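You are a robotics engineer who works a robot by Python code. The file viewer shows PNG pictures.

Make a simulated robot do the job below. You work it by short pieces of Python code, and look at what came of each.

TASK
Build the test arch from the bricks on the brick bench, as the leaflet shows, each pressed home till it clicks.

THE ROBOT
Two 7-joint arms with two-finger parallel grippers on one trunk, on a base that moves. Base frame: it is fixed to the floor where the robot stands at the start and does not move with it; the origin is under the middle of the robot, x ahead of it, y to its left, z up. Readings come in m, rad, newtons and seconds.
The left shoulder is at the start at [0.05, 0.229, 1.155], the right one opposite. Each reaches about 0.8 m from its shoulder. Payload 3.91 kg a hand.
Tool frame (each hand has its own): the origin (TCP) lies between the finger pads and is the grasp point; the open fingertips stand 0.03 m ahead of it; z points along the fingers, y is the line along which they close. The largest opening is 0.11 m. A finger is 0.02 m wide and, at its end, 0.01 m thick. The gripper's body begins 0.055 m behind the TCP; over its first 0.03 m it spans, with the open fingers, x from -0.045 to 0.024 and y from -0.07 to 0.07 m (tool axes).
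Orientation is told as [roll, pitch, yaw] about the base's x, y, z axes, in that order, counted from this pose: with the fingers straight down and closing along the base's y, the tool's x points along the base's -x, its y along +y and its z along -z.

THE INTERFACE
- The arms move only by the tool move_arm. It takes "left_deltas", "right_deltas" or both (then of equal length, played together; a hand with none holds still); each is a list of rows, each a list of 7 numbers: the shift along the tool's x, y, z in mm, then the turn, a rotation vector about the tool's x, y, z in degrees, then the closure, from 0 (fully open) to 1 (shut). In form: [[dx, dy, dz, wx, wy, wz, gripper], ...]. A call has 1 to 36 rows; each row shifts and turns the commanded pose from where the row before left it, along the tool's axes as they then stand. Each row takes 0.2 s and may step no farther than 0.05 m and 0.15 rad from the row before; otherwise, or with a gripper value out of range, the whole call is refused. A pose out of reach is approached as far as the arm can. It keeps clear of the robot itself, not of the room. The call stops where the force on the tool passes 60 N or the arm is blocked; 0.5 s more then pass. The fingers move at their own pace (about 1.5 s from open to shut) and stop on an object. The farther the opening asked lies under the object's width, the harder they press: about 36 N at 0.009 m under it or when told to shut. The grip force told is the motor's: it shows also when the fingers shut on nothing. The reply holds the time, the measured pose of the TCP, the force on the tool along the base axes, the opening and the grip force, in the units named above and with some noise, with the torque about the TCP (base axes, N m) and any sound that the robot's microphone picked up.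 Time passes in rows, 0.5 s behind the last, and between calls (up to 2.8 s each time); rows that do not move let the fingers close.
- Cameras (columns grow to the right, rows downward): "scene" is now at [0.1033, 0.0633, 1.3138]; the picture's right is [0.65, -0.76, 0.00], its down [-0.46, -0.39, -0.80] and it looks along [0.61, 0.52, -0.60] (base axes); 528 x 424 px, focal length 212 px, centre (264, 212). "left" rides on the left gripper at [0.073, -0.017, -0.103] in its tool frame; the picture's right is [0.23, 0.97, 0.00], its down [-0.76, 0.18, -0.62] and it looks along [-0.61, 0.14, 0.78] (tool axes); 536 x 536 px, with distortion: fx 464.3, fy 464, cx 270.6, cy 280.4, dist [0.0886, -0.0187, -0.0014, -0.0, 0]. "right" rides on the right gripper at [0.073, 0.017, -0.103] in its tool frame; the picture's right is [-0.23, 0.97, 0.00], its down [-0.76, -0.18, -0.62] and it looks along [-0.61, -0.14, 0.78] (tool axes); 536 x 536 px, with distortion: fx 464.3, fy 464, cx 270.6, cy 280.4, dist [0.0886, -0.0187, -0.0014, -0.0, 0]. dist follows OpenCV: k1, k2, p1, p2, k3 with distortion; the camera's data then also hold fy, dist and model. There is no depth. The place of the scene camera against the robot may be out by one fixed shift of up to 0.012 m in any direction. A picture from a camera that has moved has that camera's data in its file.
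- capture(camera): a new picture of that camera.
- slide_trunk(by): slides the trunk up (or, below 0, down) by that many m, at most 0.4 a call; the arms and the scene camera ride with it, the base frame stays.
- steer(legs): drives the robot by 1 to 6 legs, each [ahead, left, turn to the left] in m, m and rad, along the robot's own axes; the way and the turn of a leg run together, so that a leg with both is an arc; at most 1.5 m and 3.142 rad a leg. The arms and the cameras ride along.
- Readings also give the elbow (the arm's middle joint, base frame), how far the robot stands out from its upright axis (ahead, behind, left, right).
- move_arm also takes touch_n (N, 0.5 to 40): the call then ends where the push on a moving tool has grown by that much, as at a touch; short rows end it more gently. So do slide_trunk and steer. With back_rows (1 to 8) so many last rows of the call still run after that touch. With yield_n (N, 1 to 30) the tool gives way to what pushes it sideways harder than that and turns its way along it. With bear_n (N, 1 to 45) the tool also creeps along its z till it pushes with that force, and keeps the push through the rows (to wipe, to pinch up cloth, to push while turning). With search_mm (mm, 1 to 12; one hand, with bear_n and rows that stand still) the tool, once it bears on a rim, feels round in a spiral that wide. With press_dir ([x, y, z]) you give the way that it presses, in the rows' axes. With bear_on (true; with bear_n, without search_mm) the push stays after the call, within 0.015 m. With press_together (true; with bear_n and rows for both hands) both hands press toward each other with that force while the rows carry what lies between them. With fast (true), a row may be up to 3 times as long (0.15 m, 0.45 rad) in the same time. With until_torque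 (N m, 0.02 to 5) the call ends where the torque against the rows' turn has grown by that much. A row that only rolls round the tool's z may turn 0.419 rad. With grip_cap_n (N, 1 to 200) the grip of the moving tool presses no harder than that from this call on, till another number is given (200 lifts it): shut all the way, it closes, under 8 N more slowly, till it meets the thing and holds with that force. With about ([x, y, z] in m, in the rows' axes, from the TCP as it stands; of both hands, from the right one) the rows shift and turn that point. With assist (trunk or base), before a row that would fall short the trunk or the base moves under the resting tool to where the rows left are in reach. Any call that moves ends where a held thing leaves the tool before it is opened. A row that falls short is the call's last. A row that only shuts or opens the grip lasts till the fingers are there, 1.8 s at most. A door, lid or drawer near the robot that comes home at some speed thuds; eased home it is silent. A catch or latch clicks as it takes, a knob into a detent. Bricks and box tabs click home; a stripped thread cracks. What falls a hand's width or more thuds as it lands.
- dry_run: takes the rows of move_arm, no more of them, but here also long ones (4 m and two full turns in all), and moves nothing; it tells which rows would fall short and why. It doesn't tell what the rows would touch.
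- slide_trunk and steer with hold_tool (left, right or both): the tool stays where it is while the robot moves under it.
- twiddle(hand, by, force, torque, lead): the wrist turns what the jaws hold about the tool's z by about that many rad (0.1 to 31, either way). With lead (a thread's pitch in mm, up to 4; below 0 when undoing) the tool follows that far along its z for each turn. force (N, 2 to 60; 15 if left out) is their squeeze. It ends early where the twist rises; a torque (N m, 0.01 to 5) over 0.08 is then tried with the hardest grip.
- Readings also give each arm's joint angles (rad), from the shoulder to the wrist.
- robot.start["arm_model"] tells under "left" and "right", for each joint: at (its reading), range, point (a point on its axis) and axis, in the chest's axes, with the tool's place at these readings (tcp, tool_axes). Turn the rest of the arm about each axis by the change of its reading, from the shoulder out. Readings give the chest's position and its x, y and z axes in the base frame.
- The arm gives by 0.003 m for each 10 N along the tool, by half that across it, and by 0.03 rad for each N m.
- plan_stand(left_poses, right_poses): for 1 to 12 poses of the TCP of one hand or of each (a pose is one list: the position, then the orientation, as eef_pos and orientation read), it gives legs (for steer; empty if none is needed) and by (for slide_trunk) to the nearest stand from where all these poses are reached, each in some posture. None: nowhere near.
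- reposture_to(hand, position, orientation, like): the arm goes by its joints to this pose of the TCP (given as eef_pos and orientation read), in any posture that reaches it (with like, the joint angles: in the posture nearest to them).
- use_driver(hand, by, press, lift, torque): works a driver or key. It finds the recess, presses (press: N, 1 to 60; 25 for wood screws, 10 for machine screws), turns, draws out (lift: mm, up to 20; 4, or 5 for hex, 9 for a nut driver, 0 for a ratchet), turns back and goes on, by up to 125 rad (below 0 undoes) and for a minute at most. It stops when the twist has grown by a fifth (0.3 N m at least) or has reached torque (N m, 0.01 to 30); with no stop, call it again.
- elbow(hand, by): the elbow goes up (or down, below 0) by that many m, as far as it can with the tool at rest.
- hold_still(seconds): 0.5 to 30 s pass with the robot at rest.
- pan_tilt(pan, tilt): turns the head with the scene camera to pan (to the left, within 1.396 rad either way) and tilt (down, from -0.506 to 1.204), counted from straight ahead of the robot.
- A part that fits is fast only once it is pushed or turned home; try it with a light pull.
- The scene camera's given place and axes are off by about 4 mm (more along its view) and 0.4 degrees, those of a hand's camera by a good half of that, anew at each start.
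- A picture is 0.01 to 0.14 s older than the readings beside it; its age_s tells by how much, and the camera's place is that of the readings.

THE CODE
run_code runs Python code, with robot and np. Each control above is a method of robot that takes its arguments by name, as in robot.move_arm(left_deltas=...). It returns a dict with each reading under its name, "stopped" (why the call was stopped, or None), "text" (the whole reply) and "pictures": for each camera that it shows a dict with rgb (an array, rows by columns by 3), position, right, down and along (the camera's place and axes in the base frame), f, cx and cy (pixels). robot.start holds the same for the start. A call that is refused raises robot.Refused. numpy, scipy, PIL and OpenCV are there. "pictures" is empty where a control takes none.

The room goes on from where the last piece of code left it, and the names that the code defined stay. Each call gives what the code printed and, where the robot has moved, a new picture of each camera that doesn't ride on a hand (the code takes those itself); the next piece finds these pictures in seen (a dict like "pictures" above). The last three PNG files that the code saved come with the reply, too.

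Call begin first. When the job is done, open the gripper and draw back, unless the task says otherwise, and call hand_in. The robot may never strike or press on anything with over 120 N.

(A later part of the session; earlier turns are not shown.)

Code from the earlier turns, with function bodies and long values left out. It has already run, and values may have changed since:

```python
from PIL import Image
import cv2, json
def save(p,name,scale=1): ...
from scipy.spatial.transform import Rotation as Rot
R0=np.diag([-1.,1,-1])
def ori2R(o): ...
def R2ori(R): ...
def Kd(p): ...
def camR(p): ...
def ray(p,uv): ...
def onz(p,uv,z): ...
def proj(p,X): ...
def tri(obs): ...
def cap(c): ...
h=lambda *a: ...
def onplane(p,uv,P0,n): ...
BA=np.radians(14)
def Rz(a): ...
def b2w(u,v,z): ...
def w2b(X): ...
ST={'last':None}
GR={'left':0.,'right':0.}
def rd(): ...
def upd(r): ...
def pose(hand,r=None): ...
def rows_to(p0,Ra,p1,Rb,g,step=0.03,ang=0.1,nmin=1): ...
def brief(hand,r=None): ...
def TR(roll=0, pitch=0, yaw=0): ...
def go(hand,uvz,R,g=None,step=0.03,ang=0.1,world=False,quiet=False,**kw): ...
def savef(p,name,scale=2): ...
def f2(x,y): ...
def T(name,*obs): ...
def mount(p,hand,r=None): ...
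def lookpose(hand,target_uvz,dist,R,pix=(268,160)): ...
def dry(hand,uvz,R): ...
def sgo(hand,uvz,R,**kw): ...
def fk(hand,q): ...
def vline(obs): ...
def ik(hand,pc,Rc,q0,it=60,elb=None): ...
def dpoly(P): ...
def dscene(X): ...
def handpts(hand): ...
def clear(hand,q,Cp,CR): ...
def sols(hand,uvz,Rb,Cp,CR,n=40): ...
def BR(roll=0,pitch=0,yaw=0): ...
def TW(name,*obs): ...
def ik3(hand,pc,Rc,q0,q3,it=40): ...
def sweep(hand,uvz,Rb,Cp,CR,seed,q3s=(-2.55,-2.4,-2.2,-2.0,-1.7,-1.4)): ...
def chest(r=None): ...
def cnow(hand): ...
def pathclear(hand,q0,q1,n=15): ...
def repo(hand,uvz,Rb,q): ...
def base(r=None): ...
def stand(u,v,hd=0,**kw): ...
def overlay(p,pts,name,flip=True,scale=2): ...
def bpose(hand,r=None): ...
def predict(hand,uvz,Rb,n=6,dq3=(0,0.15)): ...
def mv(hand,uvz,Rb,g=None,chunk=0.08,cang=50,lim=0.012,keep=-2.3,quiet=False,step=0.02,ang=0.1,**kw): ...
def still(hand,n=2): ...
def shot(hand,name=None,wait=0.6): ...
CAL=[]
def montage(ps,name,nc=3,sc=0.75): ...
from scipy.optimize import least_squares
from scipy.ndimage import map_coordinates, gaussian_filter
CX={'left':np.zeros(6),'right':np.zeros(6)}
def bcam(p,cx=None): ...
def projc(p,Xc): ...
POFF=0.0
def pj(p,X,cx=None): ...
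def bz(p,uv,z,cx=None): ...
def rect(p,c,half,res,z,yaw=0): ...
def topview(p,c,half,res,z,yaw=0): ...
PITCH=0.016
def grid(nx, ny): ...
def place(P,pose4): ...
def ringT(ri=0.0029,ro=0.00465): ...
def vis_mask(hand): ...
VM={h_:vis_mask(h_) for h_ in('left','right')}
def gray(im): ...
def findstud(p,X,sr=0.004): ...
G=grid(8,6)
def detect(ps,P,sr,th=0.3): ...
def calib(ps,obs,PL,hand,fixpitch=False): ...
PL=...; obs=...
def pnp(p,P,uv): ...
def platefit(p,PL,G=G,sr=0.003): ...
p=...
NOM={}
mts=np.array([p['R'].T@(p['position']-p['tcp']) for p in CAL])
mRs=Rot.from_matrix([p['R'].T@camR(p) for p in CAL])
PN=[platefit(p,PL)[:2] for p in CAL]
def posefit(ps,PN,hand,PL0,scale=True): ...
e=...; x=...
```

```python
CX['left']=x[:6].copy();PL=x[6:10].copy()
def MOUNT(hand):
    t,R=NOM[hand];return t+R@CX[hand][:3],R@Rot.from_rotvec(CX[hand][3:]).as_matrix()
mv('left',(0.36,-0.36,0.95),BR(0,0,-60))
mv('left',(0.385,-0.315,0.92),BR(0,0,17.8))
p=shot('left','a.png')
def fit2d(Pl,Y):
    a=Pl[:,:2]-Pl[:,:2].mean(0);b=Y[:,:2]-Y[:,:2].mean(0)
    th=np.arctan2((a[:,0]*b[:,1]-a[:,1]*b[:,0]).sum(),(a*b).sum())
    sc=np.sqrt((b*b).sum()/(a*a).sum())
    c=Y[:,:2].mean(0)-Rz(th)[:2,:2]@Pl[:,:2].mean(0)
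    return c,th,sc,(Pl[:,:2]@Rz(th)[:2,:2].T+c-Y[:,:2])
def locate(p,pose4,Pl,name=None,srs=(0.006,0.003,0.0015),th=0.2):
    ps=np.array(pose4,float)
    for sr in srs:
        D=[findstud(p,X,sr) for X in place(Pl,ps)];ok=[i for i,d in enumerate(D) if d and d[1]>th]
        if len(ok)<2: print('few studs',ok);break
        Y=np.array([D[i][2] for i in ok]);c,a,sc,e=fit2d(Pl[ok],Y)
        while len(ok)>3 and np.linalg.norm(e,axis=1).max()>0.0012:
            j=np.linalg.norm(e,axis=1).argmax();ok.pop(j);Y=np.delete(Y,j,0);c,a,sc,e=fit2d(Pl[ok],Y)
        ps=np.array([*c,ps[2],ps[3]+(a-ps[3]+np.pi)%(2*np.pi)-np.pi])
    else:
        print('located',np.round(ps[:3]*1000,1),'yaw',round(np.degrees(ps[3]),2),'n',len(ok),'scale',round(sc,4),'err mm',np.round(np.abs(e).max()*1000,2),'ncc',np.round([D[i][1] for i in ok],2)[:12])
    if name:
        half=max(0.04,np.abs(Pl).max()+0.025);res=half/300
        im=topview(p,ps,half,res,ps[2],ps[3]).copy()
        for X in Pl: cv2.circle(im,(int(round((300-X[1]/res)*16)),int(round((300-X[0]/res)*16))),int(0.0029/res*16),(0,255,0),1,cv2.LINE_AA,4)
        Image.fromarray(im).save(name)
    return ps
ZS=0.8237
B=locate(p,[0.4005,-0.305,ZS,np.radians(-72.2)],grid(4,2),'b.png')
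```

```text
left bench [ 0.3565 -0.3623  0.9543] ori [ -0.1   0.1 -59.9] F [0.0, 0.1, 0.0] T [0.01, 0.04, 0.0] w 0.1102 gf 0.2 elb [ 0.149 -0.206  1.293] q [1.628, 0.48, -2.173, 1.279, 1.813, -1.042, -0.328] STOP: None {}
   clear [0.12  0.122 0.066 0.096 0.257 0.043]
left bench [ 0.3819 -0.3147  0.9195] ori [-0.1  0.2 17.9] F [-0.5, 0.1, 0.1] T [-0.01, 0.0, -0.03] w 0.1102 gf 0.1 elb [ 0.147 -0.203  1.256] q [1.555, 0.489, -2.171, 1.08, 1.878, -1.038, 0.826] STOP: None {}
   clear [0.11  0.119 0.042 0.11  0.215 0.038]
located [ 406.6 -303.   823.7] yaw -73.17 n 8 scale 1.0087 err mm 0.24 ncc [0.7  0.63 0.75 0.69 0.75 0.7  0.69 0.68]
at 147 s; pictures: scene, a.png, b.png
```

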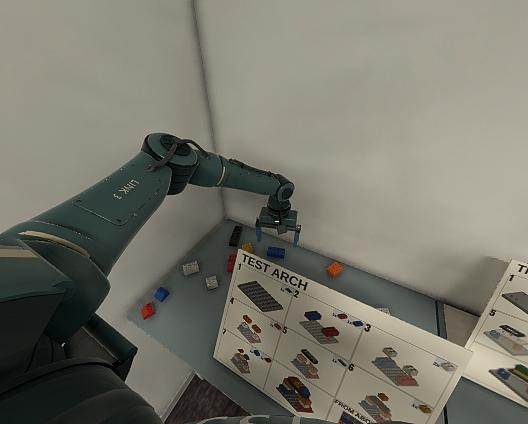

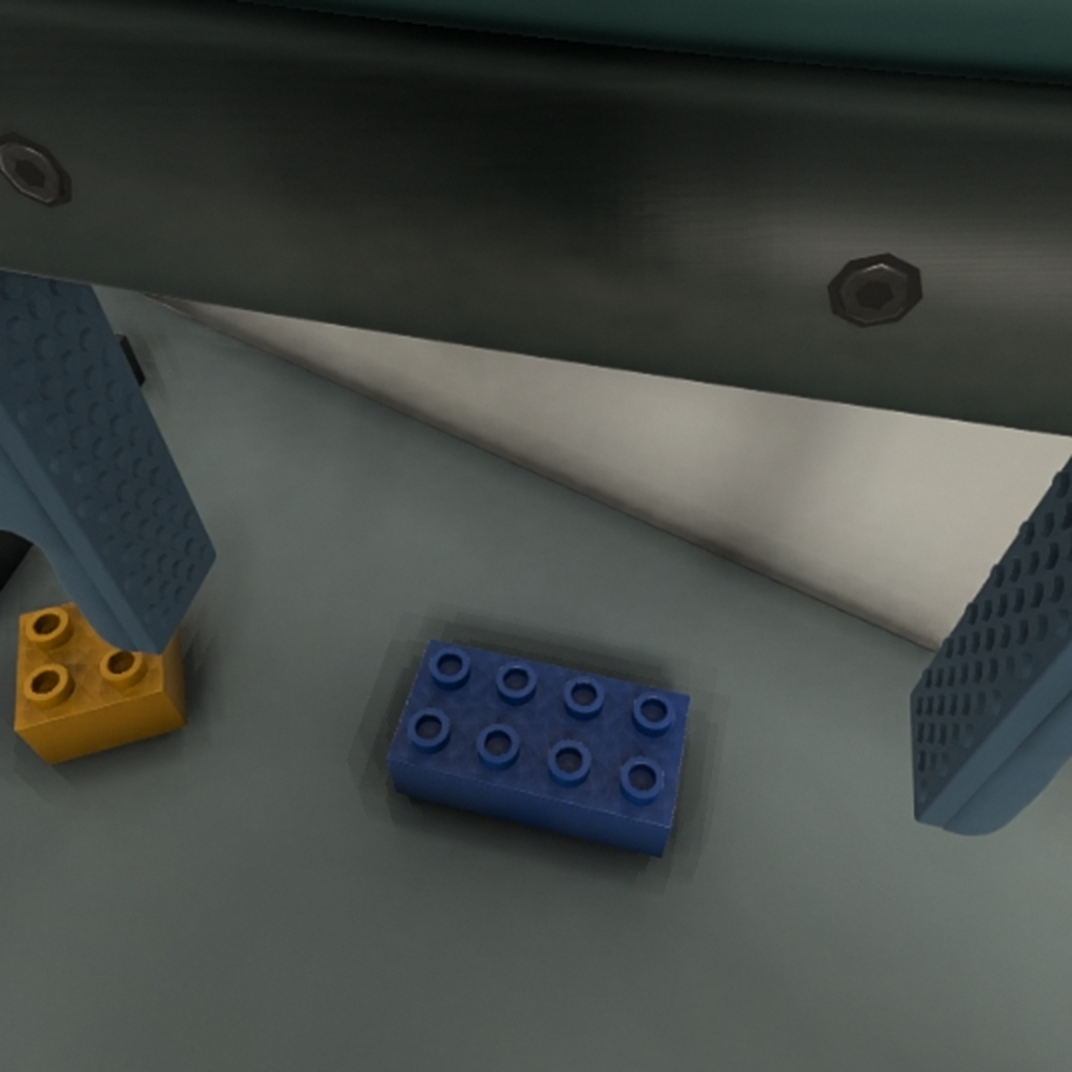

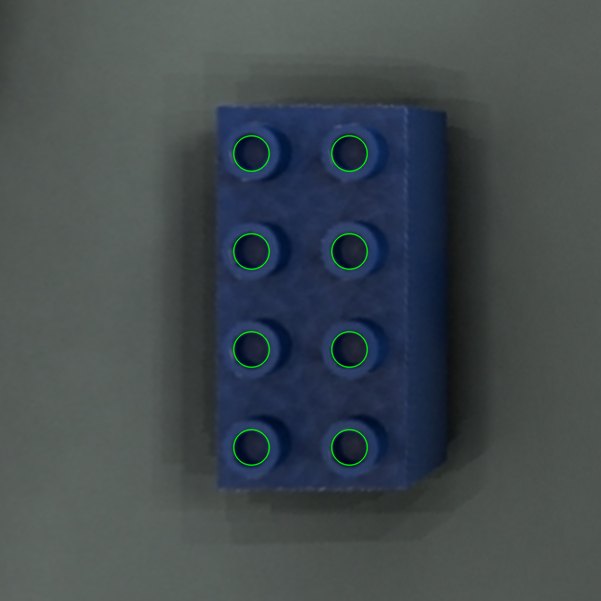

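```python
def toolray(hand,uv):
    t,R=MOUNT(hand);K,d=Kd(p);x=cv2.undistortPoints(np.array(uv,float).reshape(-1,1,2),K,d).ravel();return t,R@np.r_[x,1]
for uv,y in [((216,555),.0551),((162,653),.0551),((912,693),-.0551),((917,819),-.0551)]:
    t,v=toolray('left',f2(*uv));print((t+v*(y-t[1])/v[1])*1000,(t+v*(0.03-t[2])/v[2])*1000)
print(MOUNT('left'))
for uv in [(300,365),(600,500),(930,650)]: print(bz(p,f2(*uv),0.8))
for uv in [(398,792),(662,856)]: print('bottom',(bz(p,f2(*uv),0.8)-B[:3])@Rz(B[3]))
for uv in [(430,641),(689,695),(672,825),(388,759)]: print('top',(bz(p,f2(*uv),0.8192)-B[:3])@Rz(B[3]))
im=Image.fromarray(p['rgb']).rotate(180).crop((40,250,140,350)).resize((600,600),Image.BICUBIC);im2=Image.fromarray(p['rgb']).rotate(180).crop((420,325,520,425)).resize((600,600),Image.BICUBIC)
Image.fromarray(np.hstack([im,im2])).save('a.png')
```

```text
[-8.6814 55.1    25.6027] [-11.3759  57.6138  30.    ]
[ 9.9247 55.1    25.8163] [ 7.9885 57.4876 30.    ]
[ -8.2838 -55.1     25.2609] [-11.1806 -56.5825  30.    ]
[ 10.5763 -55.1     25.2786] [  8.4065 -56.5768  30.    ]
(array([ 0.0677, -0.0162, -0.0991]), array([[ 0.2266, -0.7609, -0.6081],
       [ 0.974 ,  0.1739,  0.1455],
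       [-0.005 , -0.6252,  0.7805]]))
[ 0.4876 -0.1605  0.8   ]
[ 0.4872 -0.2766  0.8   ]
[ 0.4862 -0.3749  0.8   ]
bottom [-0.0315 -0.0154 -0.0237]
bottom [ 0.0321 -0.015  -0.0237]
top [-0.0317  0.0154 -0.0045]
top [ 0.0317  0.0161 -0.0045]
top [ 0.0322 -0.015  -0.0045]
top [-0.0315 -0.0156 -0.0045]
at 147 s; pictures: a.png
```

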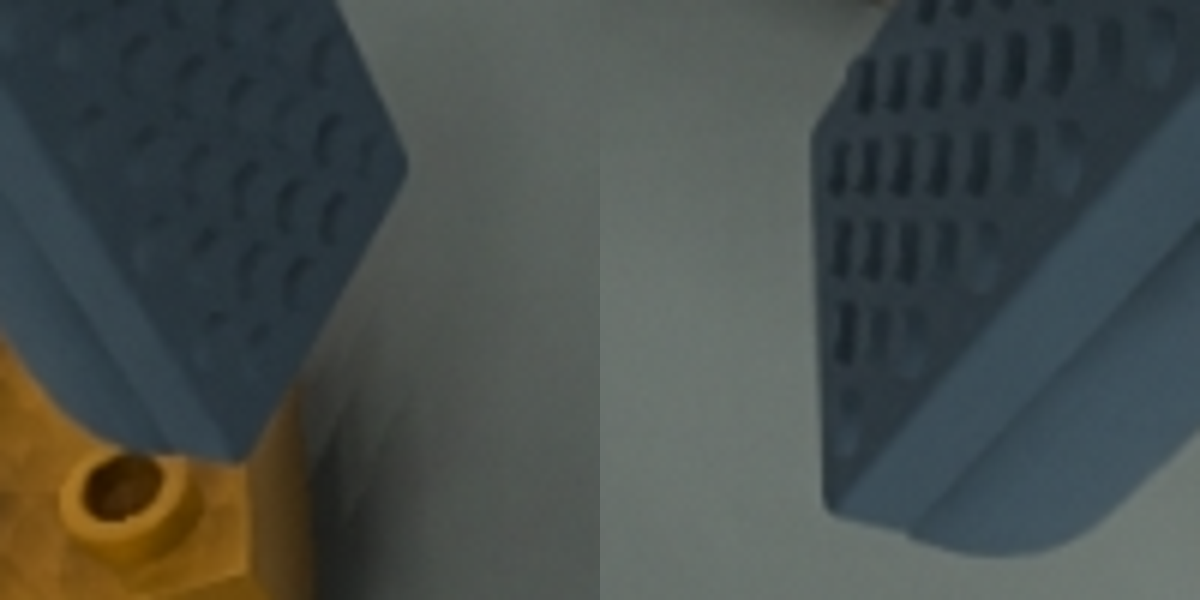

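```python
WALLU=0.487
def implied(p):
    o,R=bcam(p);t,M=MOUNT(p['hand']);Rt=R@M.T;return o-Rt@t,Rt
def rel(hand,cur,uvz,Rb,g=None,step=0.01,ang=0.1,tail=0,quiet=False,**kw):
    if g is None: g=GR[hand]
    GR[hand]=g
    rows=rows_to(cur[0],cur[1],np.array(uvz,float),Rb,g,step,ang)+[[0,0,0,0,0,0,g]]*tail
    r=upd(robot.move_arm(**{hand+'_deltas':rows},**kw))
    if not quiet: brief(hand)
    return r
def grip(hand,g,**kw):
    GR[hand]=g;r=upd(robot.move_arm(**{hand+'_deltas':[[0,0,0,0,0,0,g],[0,0,0,0,0,0,g]]},**kw));brief(hand);return r
def gw(w): return float(1-w/0.11)
yaw=np.degrees(B[3])+90
print(predict('left',(B[0],B[1],0.8365),BR(0,0,yaw)))
mv('left',(B[0],B[1],0.868),BR(0,0,yaw),g=gw(0.084))
p=shot('left','a.png');B=locate(p,B,grid(4,2));print(implied(p)[0])
```

```text
(array([[0.041 , 0.1242, 0.0204],
       [0.1173, 0.205 , 0.0171]]), True)
left bench [ 0.4094 -0.3041  0.8706] ori [ 0.1 -0.1 16.9] F [0.7, 0.2, 0.6] T [-0.02, 0.0, -0.01] w 0.0838 gf 0.0 elb [ 0.153 -0.245  1.211] q [1.393, 0.34, -2.182, 0.71, 2.0, -1.016, 0.595] STOP: None {}
   clear [0.077 0.161 0.017 0.153 0.205 0.014]
located [ 405.  -303.6  823.7] yaw -73.04 n 8 scale 1.0084 err mm 0.23 ncc [0.67 0.6  0.69 0.67 0.7  0.68 0.64 0.64]
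[ 0.4095 -0.3036  0.8694]
at 150 s; pictures: scene, a.png
```

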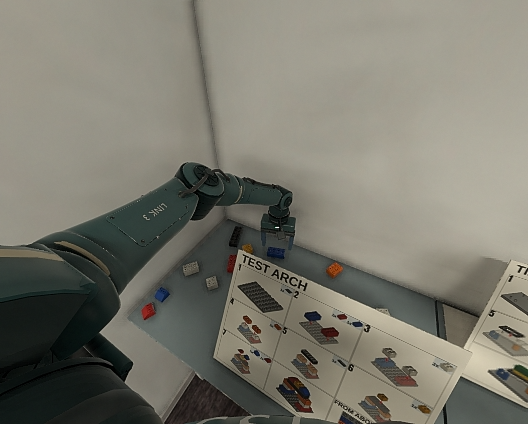

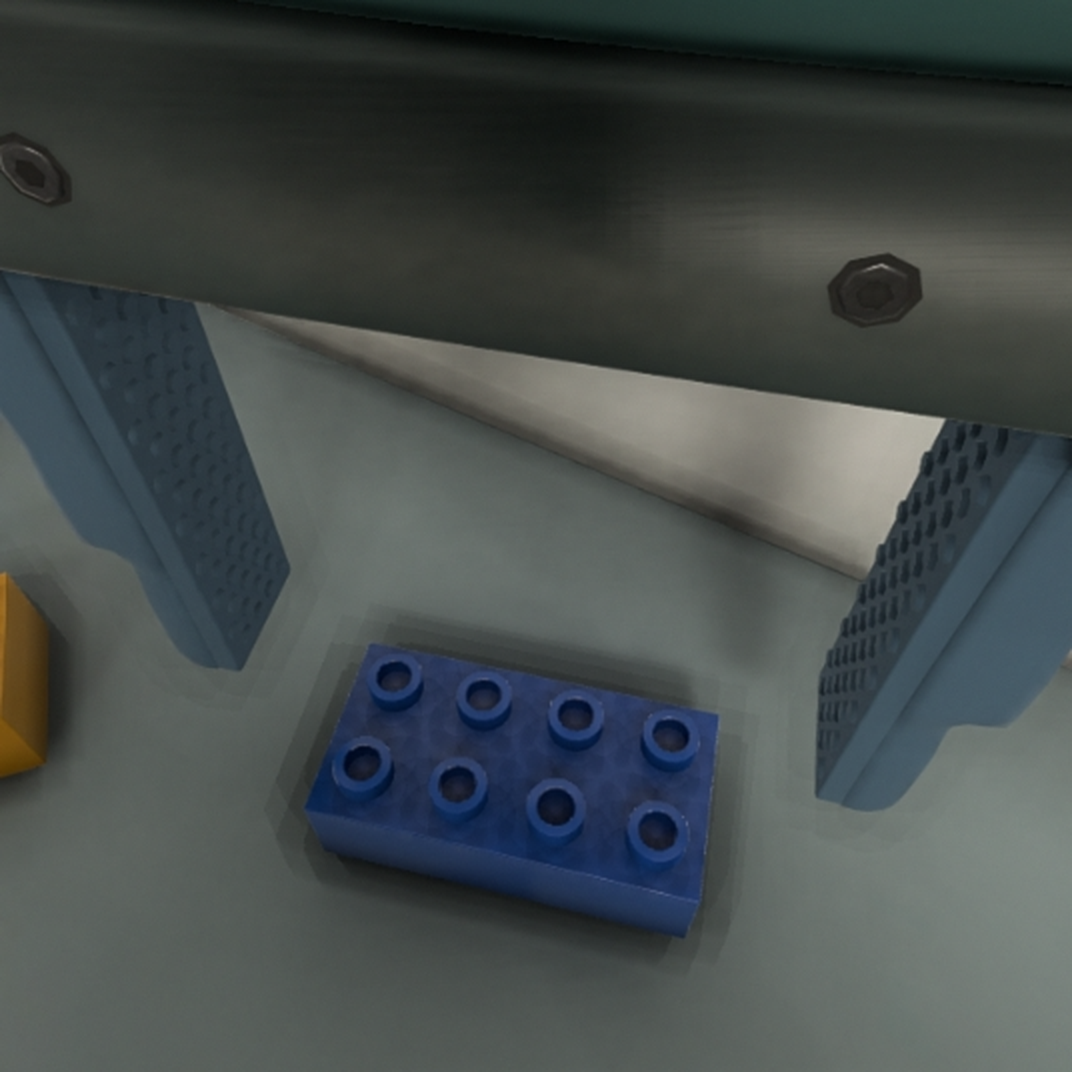

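```python
ZS=0.8243;B[2]=ZS
def servo_pick(hand,B,Pl,dyaw,z,off=(0,0),tol=0.0007,n=3,p=None):
    for i in range(n):
        if p is None: p=shot(hand)
        B=locate(p,B,Pl,srs=(0.003,0.0015));cur=implied(p)
        tg=np.r_[(B[:3]+Rz(B[3])@np.r_[off,0])[:2],z];Rb=BR(0,0,np.degrees(B[3])+dyaw)
        e=tg-cur[0];ea=np.degrees(Rot.from_matrix(Rb@cur[1].T).as_rotvec())
        print('  err',np.round(e*1000,1),np.round(ea,2))
        if np.abs(e[:2]).max()<tol and abs(e[2])<0.001 and np.abs(ea).max()<0.4: break
        r=rel(hand,cur,tg,Rb,step=0.004,quiet=True,touch_n=6)
        if r['stopped']: brief(hand);raise RuntimeError('touch')
        p=None
    return B
B=servo_pick('left',B,grid(4,2),90,0.860,n=1)
B=servo_pick('left',B,grid(4,2),90,0.8365,n=4)
p=shot('left','a.png');brief('left');print(cnow('left'))
```

```text
located [ 404.7 -303.7  824.3] yaw -73.03 n 8 scale 1.0041 err mm 0.1 ncc [0.68 0.61 0.69 0.66 0.7  0.67 0.64 0.64]
  err [-4.8 -0.2 -9.4] [-0.12  0.15 -0.08]
located [ 405.7 -303.8  824.3] yaw -73.33 n 8 scale 1.0087 err mm 0.24 ncc [0.6  0.59 0.66 0.65 0.68 0.65 0.6  0.63]
  err [  1.   -0.4 -23.7] [-0.13  0.18 -0.12]
located [ 405.3 -303.5  824.3] yaw -73.21 n 8 scale 1.0096 err mm 0.24 ncc [0.54 0.56 0.61 0.6  0.65 0.62 0.61 0.62]
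  err [-0.3  1.2 -0.3] [ 0.19 -0.31 -0.12]
located [ 404.9 -303.8  824.3] yaw -73.14 n 8 scale 1.0082 err mm 0.21 ncc [0.56 0.56 0.61 0.61 0.65 0.63 0.6  0.61]
  err [ 0.6 -0.3  0.7] [-0.04  0.09  0.35]
left bench [ 0.4048 -0.3029  0.8357] ori [-0.1 -0.1 16.5] F [0.6, -0.2, -1.0] T [-0.01, 0.04, 0.01] w 0.0838 gf 0.0 elb [ 0.151 -0.257  1.18 ] q [1.274, 0.302, -2.086, 0.585, 1.934, -1.004, 0.541] STOP: None {}
[[0.0446 0.1751 0.0231]
 [0.1638 0.2064 0.0198]]
at 156 s; pictures: scene, a.png
```

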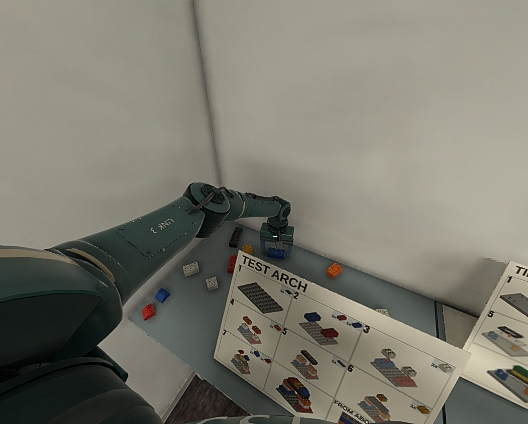

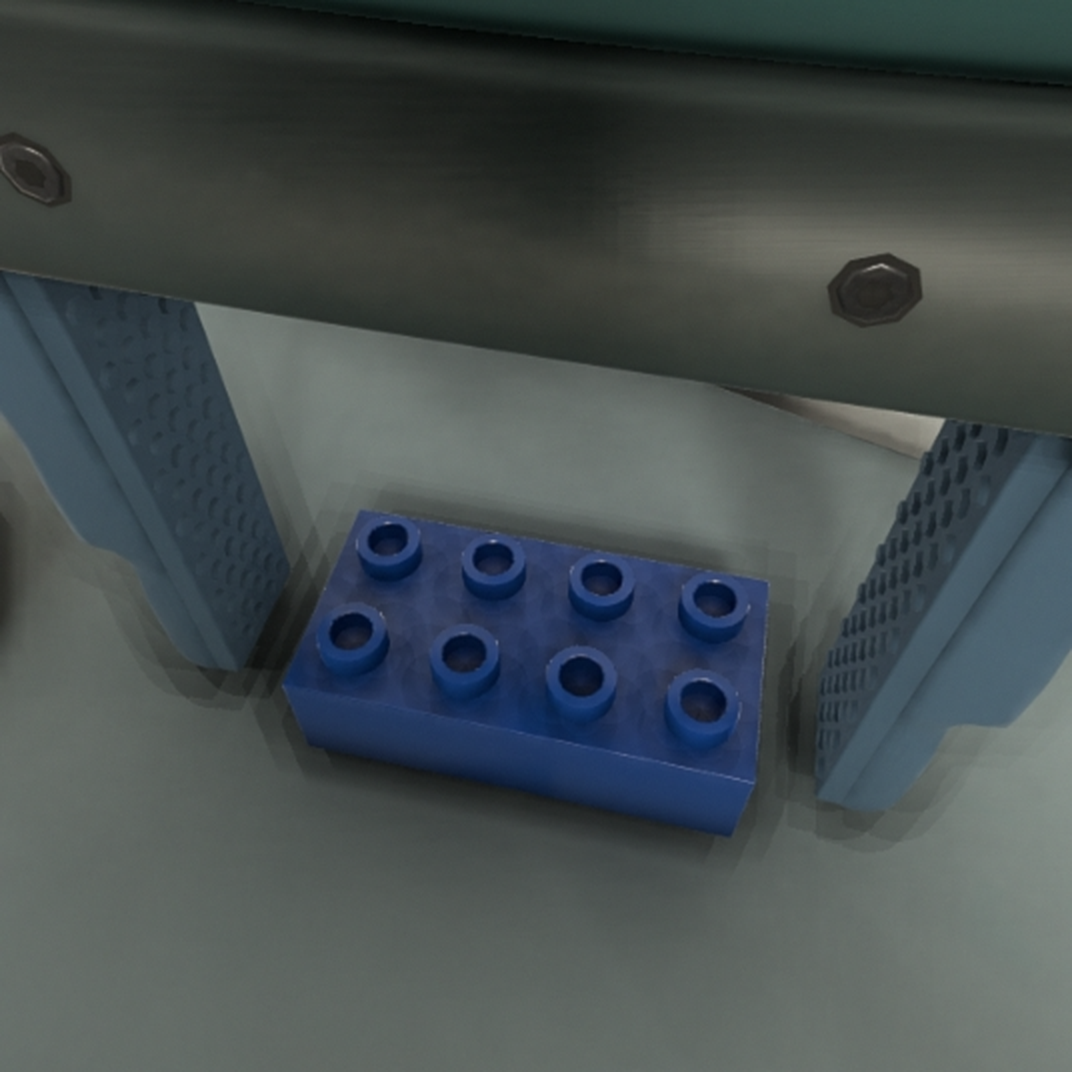

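```python
r=grip('left',1.0);pg=shot('left');Bg=locate(pg,B,grid(4,2),srs=(0.003,0.0015))
cur=bpose('left');rel('left',cur,cur[0]+[-0.01,0,0.05],cur[1],step=0.006)
p=shot('left','a.png')
def toolpic(p):
    # the same picture, with the tool frame dressed up as an upright bench frame (x=-tool x, y=tool y, z=-tool z)
    t,M=MOUNT(p['hand']);q=dict(p);q['fix']=(R0@t,R0@M);return q
_bcam=bcam
def bcam(p,cx=None): return p['fix'] if 'fix' in p else _bcam(p,cx)
H=locate(toolpic(p),[0,0,ZS-0.836,np.pi/2],grid(4,2),'b.png')
H0=locate(toolpic(pg),[0,0,ZS-0.836,np.pi/2],grid(4,2))
```

```text
left bench [ 0.4048 -0.3029  0.8357] ori [-0.1 -0.1 16.5] F [0.2, 0.2, 0.3] T [-0.02, -0.01, -0.03] w 0.0625 gf 36.1 elb [ 0.151 -0.257  1.18 ] q [1.274, 0.302, -2.086, 0.585, 1.934, -1.004, 0.541] STOP: None {}
located [ 404.8 -302.7  824.3] yaw -73.46 n 8 scale 1.0092 err mm 0.23 ncc [0.58 0.52 0.63 0.6  0.63 0.61 0.58 0.55]
left bench [ 0.396  -0.3009  0.8878] ori [ 0.1 -0.2 16.5] F [-0.1, -0.8, -0.6] T [0.03, -0.02, 0.0] w 0.0625 gf 36.0 elb [ 0.147 -0.216  1.227] q [1.429, 0.442, -2.107, 0.897, 1.861, -1.028, 0.7] STOP: None {}
located [  0.6   0.4 -11.7] yaw 90.04 n 8 scale 1.0093 err mm 0.22 ncc [0.47 0.57 0.58 0.63 0.56 0.63 0.47 0.58]
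located [  0.6   0.4 -11.7] yaw 90.03 n 8 scale 1.0098 err mm 0.22 ncc [0.54 0.58 0.62 0.63 0.6  0.63 0.52 0.58]
at 161 s; pictures: scene, a.png, b.png
```

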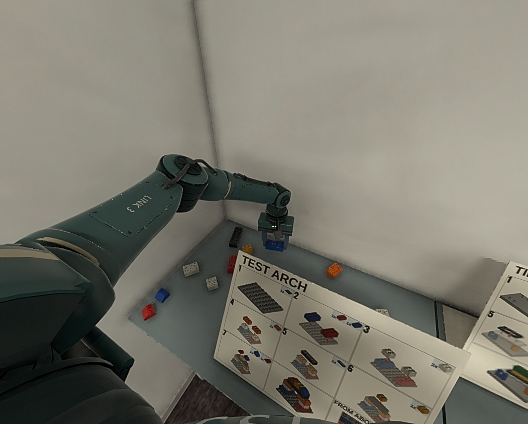

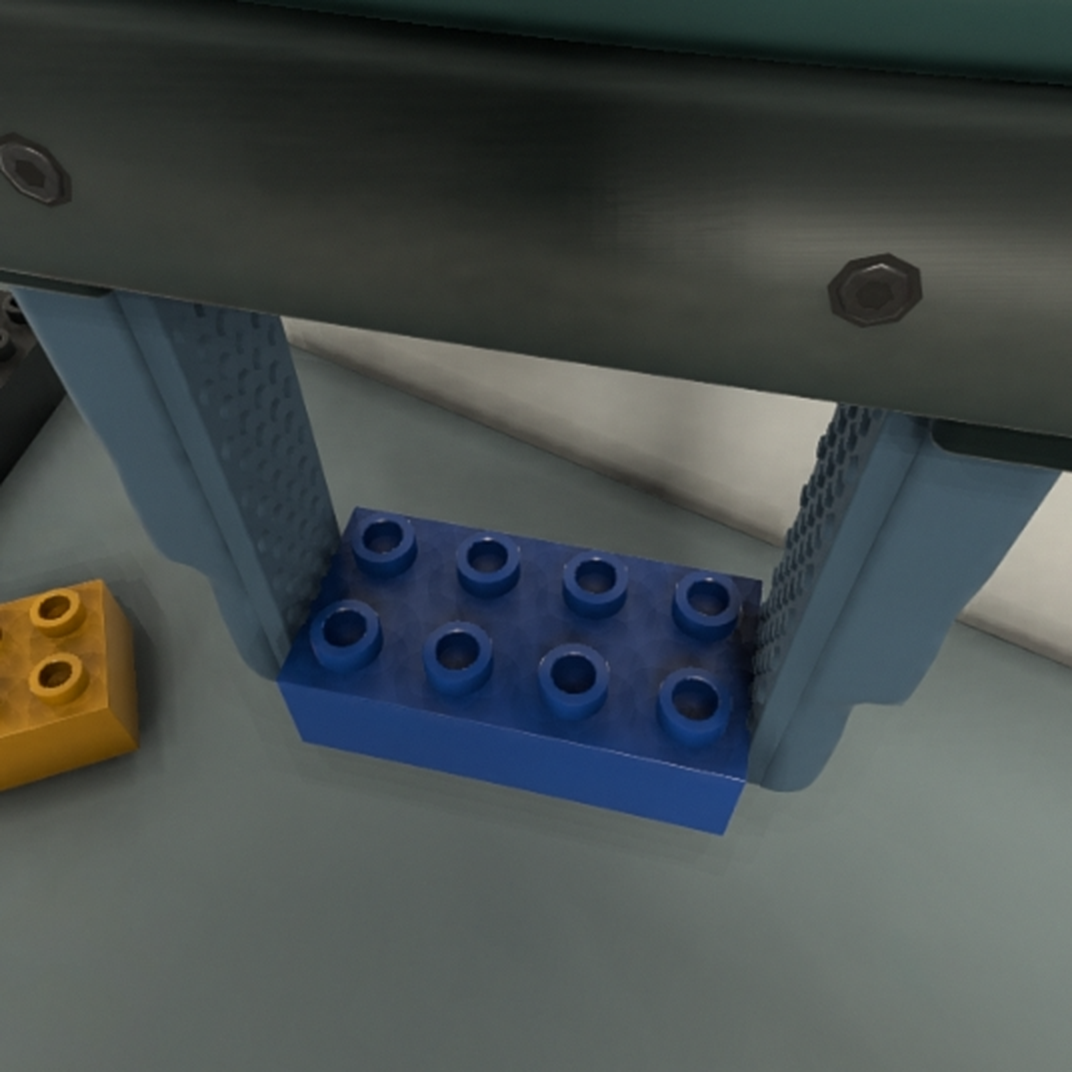

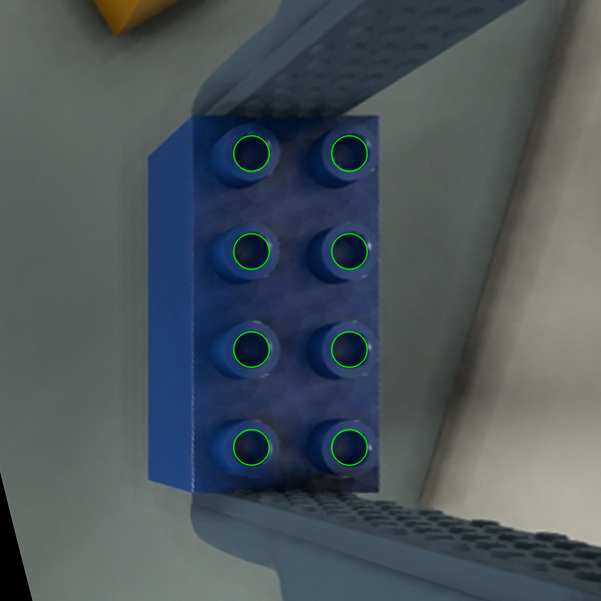

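```python
DIM=dict(ri=0.0029,ro=0.0047,hs=0.0045,h=0.0192,gap=0.0001)
def T6(x): return Rot.from_euler('z',x[3]).as_matrix()@Rot.from_euler('xy',x[4:6]).as_matrix(),np.array(x[:3])
def model_pts(nx,ny,camL,D,studs=None,box=True,h=None):
    # origin: centre of the stud tops. returns points, tangents, kind
    a=nx*PITCH/2-D['gap'];b=ny*PITCH/2-D['gap'];zt=-D['hs'];zb=zt-(h or D['h']);P=[];Tn=[];Kn=[]
    def seg(A,Bq,k):
        A=np.array(A);Bq=np.array(Bq);L=np.linalg.norm(Bq-A);n=max(3,int(round(L/0.016))*10)
        for s in np.linspace(0.0015/L,1-0.0015/L,n): P.append(A+(Bq-A)*s);Tn.append((Bq-A)/L);Kn.append(k)
    if box:
        vis={}
        for s in(1,-1):
            vis[0,s]=s*camL[0]>nx*PITCH/2+0.004;vis[1,s]=s*camL[1]>ny*PITCH/2+0.004
            seg((s*a,-b,zt),(s*a,b,zt),1);seg((-a,s*b,zt),(a,s*b,zt),1)
            if vis[0,s]: seg((s*a,-b,zb),(s*a,b,zb),2)
            if vis[1,s]: seg((-a,s*b,zb),(a,s*b,zb),2)
        for s in(1,-1):
            for t in(1,-1):
                if vis[0,s] or vis[1,t]: seg((s*a,t*b,zt),(s*a,t*b,zb),3)
    for c in (grid(nx,ny) if studs is None else studs):
        for th in np.arange(16)*np.pi/8:
            d=np.array([np.cos(th),np.sin(th),0]);tn=np.array([-d[1],d[0],0])
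            P.append(c+d*D['ri']);Tn.append(tn);Kn.append(4);P.append(c+d*D['ro']);Tn.append(tn);Kn.append(5)
    return np.array(P),np.array(Tn),np.array(Kn)
def edges(p,X,Tw,rad):
    if 'lg' not in p: p['lg']=[gaussian_filter(np.sqrt(p['rgb'][...,c].astype(float)+8),0.6) for c in range(3)]
    uv=pj(p,X);t=pj(p,X+Tw*1e-4)-uv;t/=np.linalg.norm(t,axis=1)[:,None];n=np.c_[-t[:,1],t[:,0]]
    s=np.arange(-rad-0.5,rad+0.51,0.25);prof=0
    for dt in(-0.8,0,0.8):
        Q=uv[:,None]+s[None,:,None]*n[:,None]+dt*t[:,None]
        prof=prof+np.stack([map_coordinates(L,[Q[...,1],Q[...,0]],order=1,mode='nearest') for L in p['lg']],-1)/3
    g=np.linalg.norm(prof[:,4:]-prof[:,:-4],axis=-1);ss=s[2:-2];k=g.argmax(1);ok=(k>0)&(k<len(ss)-1);kk=np.clip(k,1,len(ss)-2);I=np.arange(len(k))
    den=g[I,kk-1]-2*g[I,kk]+g[I,kk+1];off=ss[kk]+0.25*0.5*(g[I,kk-1]-g[I,kk+1])/np.where(np.abs(den)<1e-9,1,den)
    ins=(uv>3).all(1)&(uv<532).all(1);ui=np.clip(uv,0,535).astype(int);ok&=ins&(VM[p['hand']][ui[:,1],ui[:,0]]>0)
    return uv+off[:,None]*n,n,np.where(ok,np.clip(g[I,kk]/0.5,0,1)*(g[I,kk]>0.12),0)
def efit(p,x0,nx,ny,studs=None,box=True,h=None,sig=(.003,.003,.003,.03,.01,.01),freeD=False,name=None,mask=None,rads=(2.5,1.5,1.25),quiet=False):
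    x0=np.r_[x0,np.zeros(6-len(x0))];x=x0.copy();D=dict(DIM);keys=['ri','ro','hs','h'] if freeD else []
    for rad in rads:
        R,t=T6(x);camL=R.T@(bcam(p)[0]-t);P,Tn,Kn=model_pts(nx,ny,camL,D,studs,box,h)
        tg,n,w=edges(p,P@R.T+t,Tn@R.T,rad)
        if mask is not None: w=w*mask(P,Kn)
        def res(y):
            R,t=T6(y);PP=model_pts(nx,ny,camL,{**D,**dict(zip(keys,y[6:]))},studs,box,h)[0] if keys else P
            return np.r_[w*((pj(p,PP@R.T+t)-tg)*n).sum(1),(y[:6]-x0)/np.array(sig)*0.5]
        s=least_squares(res,np.r_[x,[D[k] for k in keys]],loss='soft_l1',f_scale=0.3,x_scale=[.001]*3+[.01]*3+[.001]*len(keys))
        x=s.x[:6];D.update(zip(keys,s.x[6:]))
    e=s.fun[:-6]
    if not quiet: print('efit',np.round(x[:3]*1000,2),np.round(np.degrees(x[3:]),2),'n',(w>0).sum(),'/',len(w),'rms',np.round(np.sqrt((e**2).sum()/(w**2).sum()),2),{k:round(D[k]*1000,2) for k in keys})
    if name:
        R,t=T6(x);P=model_pts(nx,ny,camL,D,studs,box,h)[0];uv=pj(p,P@R.T+t)
        lo=np.clip(uv.min(0)-25,0,535).astype(int);hi=np.clip(uv.max(0)+25,0,536).astype(int);sc=max(1,min(5,int(1000/(hi-lo).max())))
        im=cv2.resize(p['rgb'][lo[1]:hi[1],lo[0]:hi[0]],None,fx=sc,fy=sc,interpolation=cv2.INTER_CUBIC);im=(255*(im/255.)**0.7).astype(np.uint8)
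        for q_,ww in zip(uv,w): cv2.circle(im,tuple(int(round(c*16)) for c in((q_-lo+0.5)*sc-0.5)),16,(0,255,0) if ww>0 else (255,0,255),-1,cv2.LINE_AA,4)
        Image.fromarray(np.ascontiguousarray(im[::-1,::-1])).save(name)
    return x
tp=toolpic(p);H6=efit(tp,[0,0.0003,-0.0107,np.pi/2],4,2,freeD=True,name='a.png')
efit(toolpic(pg),[0,0.0003,-0.0107,np.pi/2],4,2,freeD=True)
for k in (3,6): efit(CAL[k],PL,8,6,h=0.0064,freeD=True,rads=(3,2,1.25),name='b.png')
```

```text
Traceback (most recent call last):
  File "code45", line 56, in <module>
    tp=toolpic(p);H6=efit(tp,[0,0.0003,-0.0107,np.pi/2],4,2,freeD=True,name='a.png')
                     ~~~~^^^^^^^^^^^^^^^^^^^^^^^^^^^^^^^^^^^^^^^^^^^^^^^^^^^^^^^^^^^
  File "code45", line 45, in efit
    s=least_squares(res,np.r_[x,[D[k] for k in keys]],loss='soft_l1',f_scale=0.3,x_scale=[.001]*3+[.01]*3+[.001]*len(keys))
  File "code45", line 44, in res
    return np.r_[w*((pj(p,PP@R.T+t)-tg)*n).sum(1),(y[:6]-x0)/np.array(sig)*0.5]
                     ~~~~~~~~~~~~~~^~~
ValueError: operands could not be broadcast together with shapes (456,2) (436,2)
at 161 s; pictures: none, as the robot has not moved
```

```python
def model_pts(nx,ny,camL,D,studs=None,box=True,h=None):
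    a=nx*PITCH/2-D['gap'];b=ny*PITCH/2-D['gap'];zt=-D['hs'];zb=zt-(h or D['h']);P=[];Tn=[];Kn=[]
    def seg(A,Bq,k,m,tn):
        A=np.array(A);Bq=np.array(Bq);mg=0.1/m
        for s in np.linspace(mg,1-mg,m*10): P.append(A+(Bq-A)*s);Tn.append(tn);Kn.append(k)
    if box:
        vis={}
        for s in(1,-1):
            vis[0,s]=s*camL[0]>nx*PITCH/2+0.004;vis[1,s]=s*camL[1]>ny*PITCH/2+0.004
            seg((s*a,-b,zt),(s*a,b,zt),1,ny,(0,1.,0));seg((-a,s*b,zt),(a,s*b,zt),1,nx,(1.,0,0))
            if vis[0,s]: seg((s*a,-b,zb),(s*a,b,zb),2,ny,(0,1.,0))
            if vis[1,s]: seg((-a,s*b,zb),(a,s*b,zb),2,nx,(1.,0,0))
        for s in(1,-1):
            for t in(1,-1):
                if vis[0,s] or vis[1,t]: seg((s*a,t*b,zt),(s*a,t*b,zb),3,1,(0,0,1.))
    for c in (grid(nx,ny) if studs is None else studs):
        for th in np.arange(16)*np.pi/8:
            d=np.array([np.cos(th),np.sin(th),0]);tn=np.array([-d[1],d[0],0])
            P.append(c+d*D['ri']);Tn.append(tn);Kn.append(4);P.append(c+d*D['ro']);Tn.append(tn);Kn.append(5)
    return np.array(P),np.array(Tn),np.array(Kn)
tp=toolpic(p);H6=efit(tp,[0,0.0003,-0.0107,np.pi/2],4,2,freeD=True,name='a.png')
efit(toolpic(pg),[0,0.0003,-0.0107,np.pi/2],4,2,freeD=True)
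for k in (3,6):
    PLk=locate(CAL[k],PL,G,srs=(0.003,0.0015));efit(CAL[k],PLk,8,6,h=0.0064,freeD=True,name='b.png')
```

```text
efit [  0.34   0.36 -11.17] [90.11 -0.41 -0.13] n 405 / 436 rms 0.34 {'ri': np.float64(2.93), 'ro': np.float64(4.63), 'hs': np.float64(4.54), 'h': np.float64(18.51)}
efit [  0.25   0.34 -11.02] [90.07 -0.55 -0.1 ] n 399 / 436 rms 0.35 {'ri': np.float64(2.92), 'ro': np.float64(4.64), 'hs': np.float64(4.34), 'h': np.float64(18.78)}
located [ 303.5 -469.9  812.1] yaw -97.3 n 46 scale 1.0028 err mm 0.22 ncc [0.68 0.71 0.72 0.67 0.71 0.76 0.75 0.74 0.72 0.7  0.7  0.73]
efit [ 303.5  -469.75  812.43] [-97.33  -0.06  -0.09] n 1744 / 1896 rms 0.21 {'ri': np.float64(2.91), 'ro': np.float64(4.63), 'hs': np.float64(4.14), 'h': np.float64(19.2)}
located [ 303.6 -468.8  812.1] yaw -97.32 n 47 scale 1.004 err mm 0.27 ncc [0.6  0.65 0.67 0.7  0.72 0.64 0.67 0.7  0.72 0.74 0.68 0.62]
efit [ 303.89 -468.74  812.6 ] [-97.32  -0.14  -0.03] n 1856 / 1916 rms 0.22 {'ri': np.float64(2.92), 'ro': np.float64(4.63), 'hs': np.float64(4.04), 'h': np.float64(19.2)}
at 161 s; pictures: a.png, b.png
```

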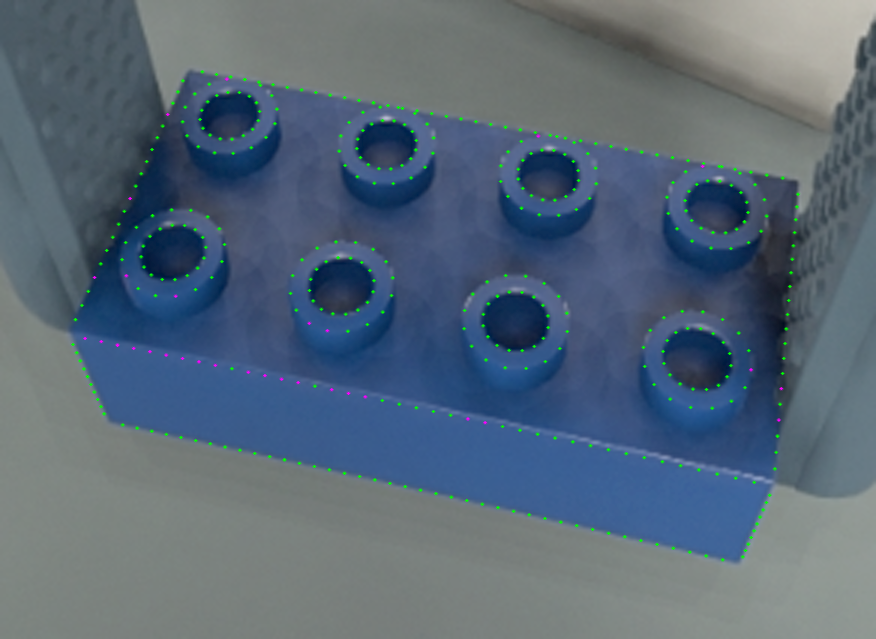

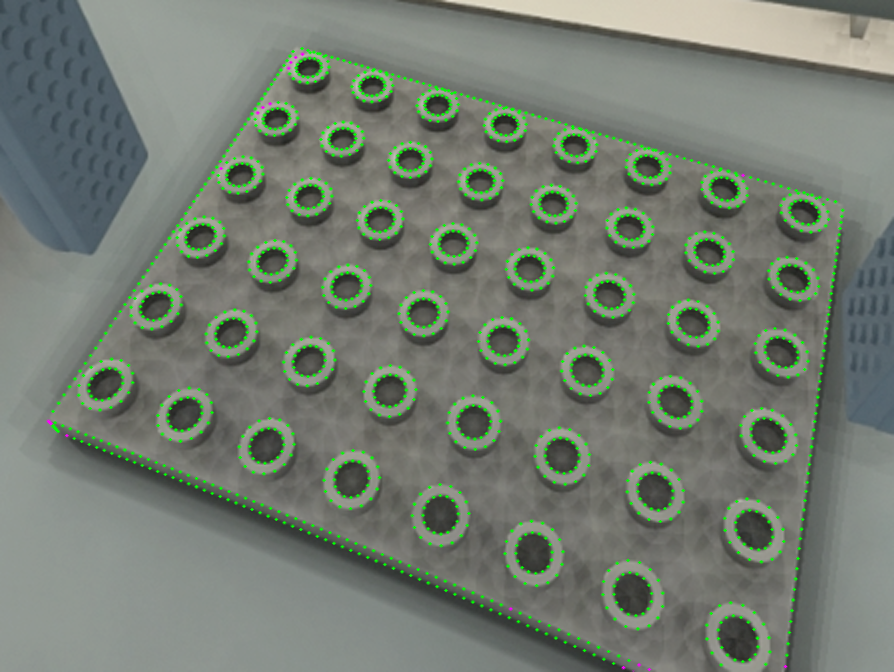

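```python
DIM.update(ri=0.00292,ro=0.00463,hs=0.0044,h=0.0192)
HB=0.0192
PARTS=[dict(name='plate',nx=8,ny=6,c=np.zeros(3),h=0.008,studs=None)]
def hitbox(o,X,R,c,half):
    ol=(o-c)@R;d=(X-o)@R;d=np.where(np.abs(d)<1e-12,1e-12,d)
    t1=(-half-ol)/d;t2=(half-ol)/d;tn=np.minimum(t1,t2).max(1);tf=np.maximum(t1,t2).min(1)
    return (tn<tf)&(tn<0.995)&(tf>0)
def handboxes(p,held=None):
    t,Rt=implied(p);w=p['w']/2;Ru=Rt@R0;Bx=[]
    for s in(1,-1):
        Bx.append((Ru,t+Ru@np.array([0,s*(w+0.0055),-0.005]),np.array([0.012,0.0065,0.026])))
        Bx.append((Ru,t+Ru@np.array([0,s*(w+0.011),0.03]),np.array([0.013,0.012,0.043])))
    if held is not None:
        R,c=T6(held['x']);Bx.append((Ru@R,t+Ru@(c+R@np.array([0,0,-0.0118])),np.array([held['nx']*0.008+0.0012,held['ny']*0.008+0.0012,0.013])))
    return Bx
def struct_pts(camL,parts):
    out=[]
    for q in parts:
        P,Tn,Kn=model_pts(q['nx'],q['ny'],camL-q['c'],DIM,q['studs'],q.get('box',True),q['h']);P=P+q['c'];ok=np.ones(len(P),bool)
        if q['name']=='plate': ok&=(Kn!=2)&(Kn!=3)
        for o in parts:
            if o is q: continue
            ok&=~hitbox(camL,P,np.eye(3),o['c']+[0,0,-(0.0044+o['h'])/2],np.array([o['nx']*0.008+0.0004,o['ny']*0.008+0.0004,(0.0044+o['h'])/2])) if o['c'][2]>=q['c'][2] else True
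        out.append((P[ok],Tn[ok],Kn[ok]))
    return [np.concatenate([o[i] for o in out]) for i in range(3)]
def sfit(p,x0,held=None,parts=None,name=None,rads=(2.5,1.5,1.25),sig=(.003,.003,.0015,.02,.002,.002),coarse=True,quiet=False):
    parts=parts or PARTS;x0=np.r_[x0[:4],0,0];x=x0.copy();o=bcam(p)[0];Bx=handboxes(p,held)
    def visible(x):
        R,t=T6(x);P,Tn,Kn=struct_pts(R.T@(o-t),parts);X=P@R.T+t;ok=np.ones(len(P),bool)
        for b in Bx: ok&=~hitbox(o,X,*b)
        uv=pj(p,X);ok&=(uv>3).all(1)&(uv<532).all(1)&(((X-o)@bcam(p)[1])[:,2]>0.03)&(np.abs(((X-o)@bcam(p)[1])[:,:2]/((X-o)@bcam(p)[1])[:,2:]).max(1)<0.7);ui=np.clip(uv,0,535).astype(int);ok&=VM[p['hand']][ui[:,1],ui[:,0]]>0
        return P[ok],Tn[ok],Kn[ok]
    if coarse:
        P,Tn,Kn=visible(x);R,t=T6(x);X=P@R.T+t;Tw=Tn@R.T;edges(p,X[:2],Tw[:2],1)
        gy,gx=zip(*[np.gradient(gaussian_filter(L,0.6)) for L in p['lg']])
        uv=pj(p,X);tt=pj(p,X+Tw*1e-4)-uv;tt/=np.linalg.norm(tt,axis=1)[:,None];n=np.c_[-tt[:,1],tt[:,0]]
        Ju=(pj(p,X+[1e-4,0,0])-uv)/1e-4;Jv=(pj(p,X+[0,1e-4,0])-uv)/1e-4;best=(-1,)
        for du in np.arange(-0.003,0.0031,0.0003):
            for dv in np.arange(-0.003,0.0031,0.0003):
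                q=np.clip(np.round(uv+Ju*du+Jv*dv),0,535).astype(int)
                sc=np.minimum(np.sqrt(sum((gx[c][q[:,1],q[:,0]]*n[:,0]+gy[c][q[:,1],q[:,0]]*n[:,1])**2 for c in range(3))),0.8).sum()
                if sc>best[0]: best=(sc,du,dv)
        x[:2]+=best[1:]
    for rad in rads:
        P,Tn,Kn=visible(x);R,t=T6(x);tg,n,w=edges(p,P@R.T+t,Tn@R.T,rad)
        def res(y):
            R,t=T6(y);return np.r_[w*((pj(p,P@R.T+t)-tg)*n).sum(1),(y-x0)/np.array(sig)*1.0]
        def rho(z):
            out=np.vstack([2*(np.sqrt(1+z)-1),(1+z)**-0.5,-0.5*(1+z)**-1.5]);out[0,-6:]=z[-6:];out[1,-6:]=1;out[2,-6:]=0;return out
        s=least_squares(res,x,loss=rho,f_scale=0.3,x_scale=[.001]*3+[.01]*3);x=s.x
    e=s.fun[:-6];rms=np.sqrt((e**2).sum()/(w**2).sum())
    if not quiet: print('sfit',np.round(x[:3]*1000,2),np.round(np.degrees(x[3:]),2),'n',(w>0).sum(),'/',len(w),'rms',np.round(rms,2))
    if name:
        R,t=T6(x);uv=pj(p,P@R.T+t);sc=2
        im=cv2.resize(p['rgb'],None,fx=sc,fy=sc,interpolation=cv2.INTER_CUBIC);im=(255*(im/255.)**0.75).astype(np.uint8)
        for q_,ww in zip(uv,w): cv2.circle(im,tuple(int(round(c*16)) for c in((q_+0.5)*sc-0.5)),8,(0,255,0) if ww>0 else (255,0,255),-1,cv2.LINE_AA,4)
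        Image.fromarray(np.ascontiguousarray(im[::-1,::-1][250:])).save(name)
    sfit.q=((w>0).sum(),len(w),rms)
    return x
def shot(hand,name=None,wait=0.6):
    r=upd(robot.hold_still(seconds=wait));p=cap(hand);p['tcp'],p['R']=pose(hand);p['hand']=hand;p['w']=r[hand+'_gripper_width']
    if name: savef(p,name)
    return p
HELD=dict(nx=4,ny=2,x=efit(tp,H6,4,2),dyaw=np.pi/2,studs=None)
def tool_for(S,held,c,dz):
    # tool pose that puts the held brick's stud-top centre at local c (+dz) of the structure S
    Rs,ts=T6(S);Rh,th=T6(np.r_[held['x'][:4],held['x'][4:6]*held.get('tilt',0)])
    Ru=Rs@Rz(held['dyaw'])@Rh.T
    return ts+Rs@(np.array(c)+[0,0,dz])-Ru@th,Ru@R0
S=np.r_[PL,0,0];C=np.array([-0.048,0,HB])
t,Rb=tool_for(S,HELD,C,0.03);print(t,np.degrees(R2ori(Rb)))
mv('left',(0.355,-0.36,0.92),BR(0,0,-50));mv('left',t+[0,0,0.03],Rb);mv('left',t,Rb)
p=shot('left');S=sfit(p,S,HELD,name='a.png')
```

```text
efit [  0.44   0.38 -11.36] [90.09 -0.76 -0.13] n 394 / 436 rms 0.39 {}
[ 0.3097 -0.422   0.8727] [  0.       0.     -97.4537]
left bench [ 0.3526 -0.3627  0.9203] ori [  0.    0.1 -50.4] F [0.3, -0.2, -0.2] T [0.0, 0.02, 0.0] w 0.0625 gf 35.5 elb [ 0.149 -0.205  1.265] q [1.583, 0.473, -2.171, 1.265, 1.782, -1.014, -0.152] STOP: None {}
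   clear [0.096 0.124 0.074 0.086 0.267 0.052]
left bench [ 0.3104 -0.4203  0.9012] ori [ -0.2   0.2 -97.8] F [0.7, 0.2, 0.2] T [-0.01, 0.02, -0.01] w 0.0625 gf 36.2 elb [ 0.155 -0.22   1.25 ] q [1.538, 0.428, -2.124, 1.419, 1.632, -1.009, -0.723] STOP: None {}
   clear [0.067 0.136 0.115 0.075 0.293 0.102]
left bench [ 0.3108 -0.4222  0.8731] ori [  0.1  -0.2 -97.1] F [0.8, 0.4, -0.2] T [0.0, 0.01, 0.01] w 0.0625 gf 35.8 elb [ 0.161 -0.241  1.25 ] q [1.518, 0.351, -2.246, 1.34, 1.698, -0.881, -0.735] STOP: None {}
   clear [0.056 0.159 0.116 0.088 0.296 0.104]
sfit [ 304.36 -468.8   813.03] [-97.33   0.09  -0.01] n 750 / 754 rms 0.26
at 172 s; pictures: scene, a.png
```

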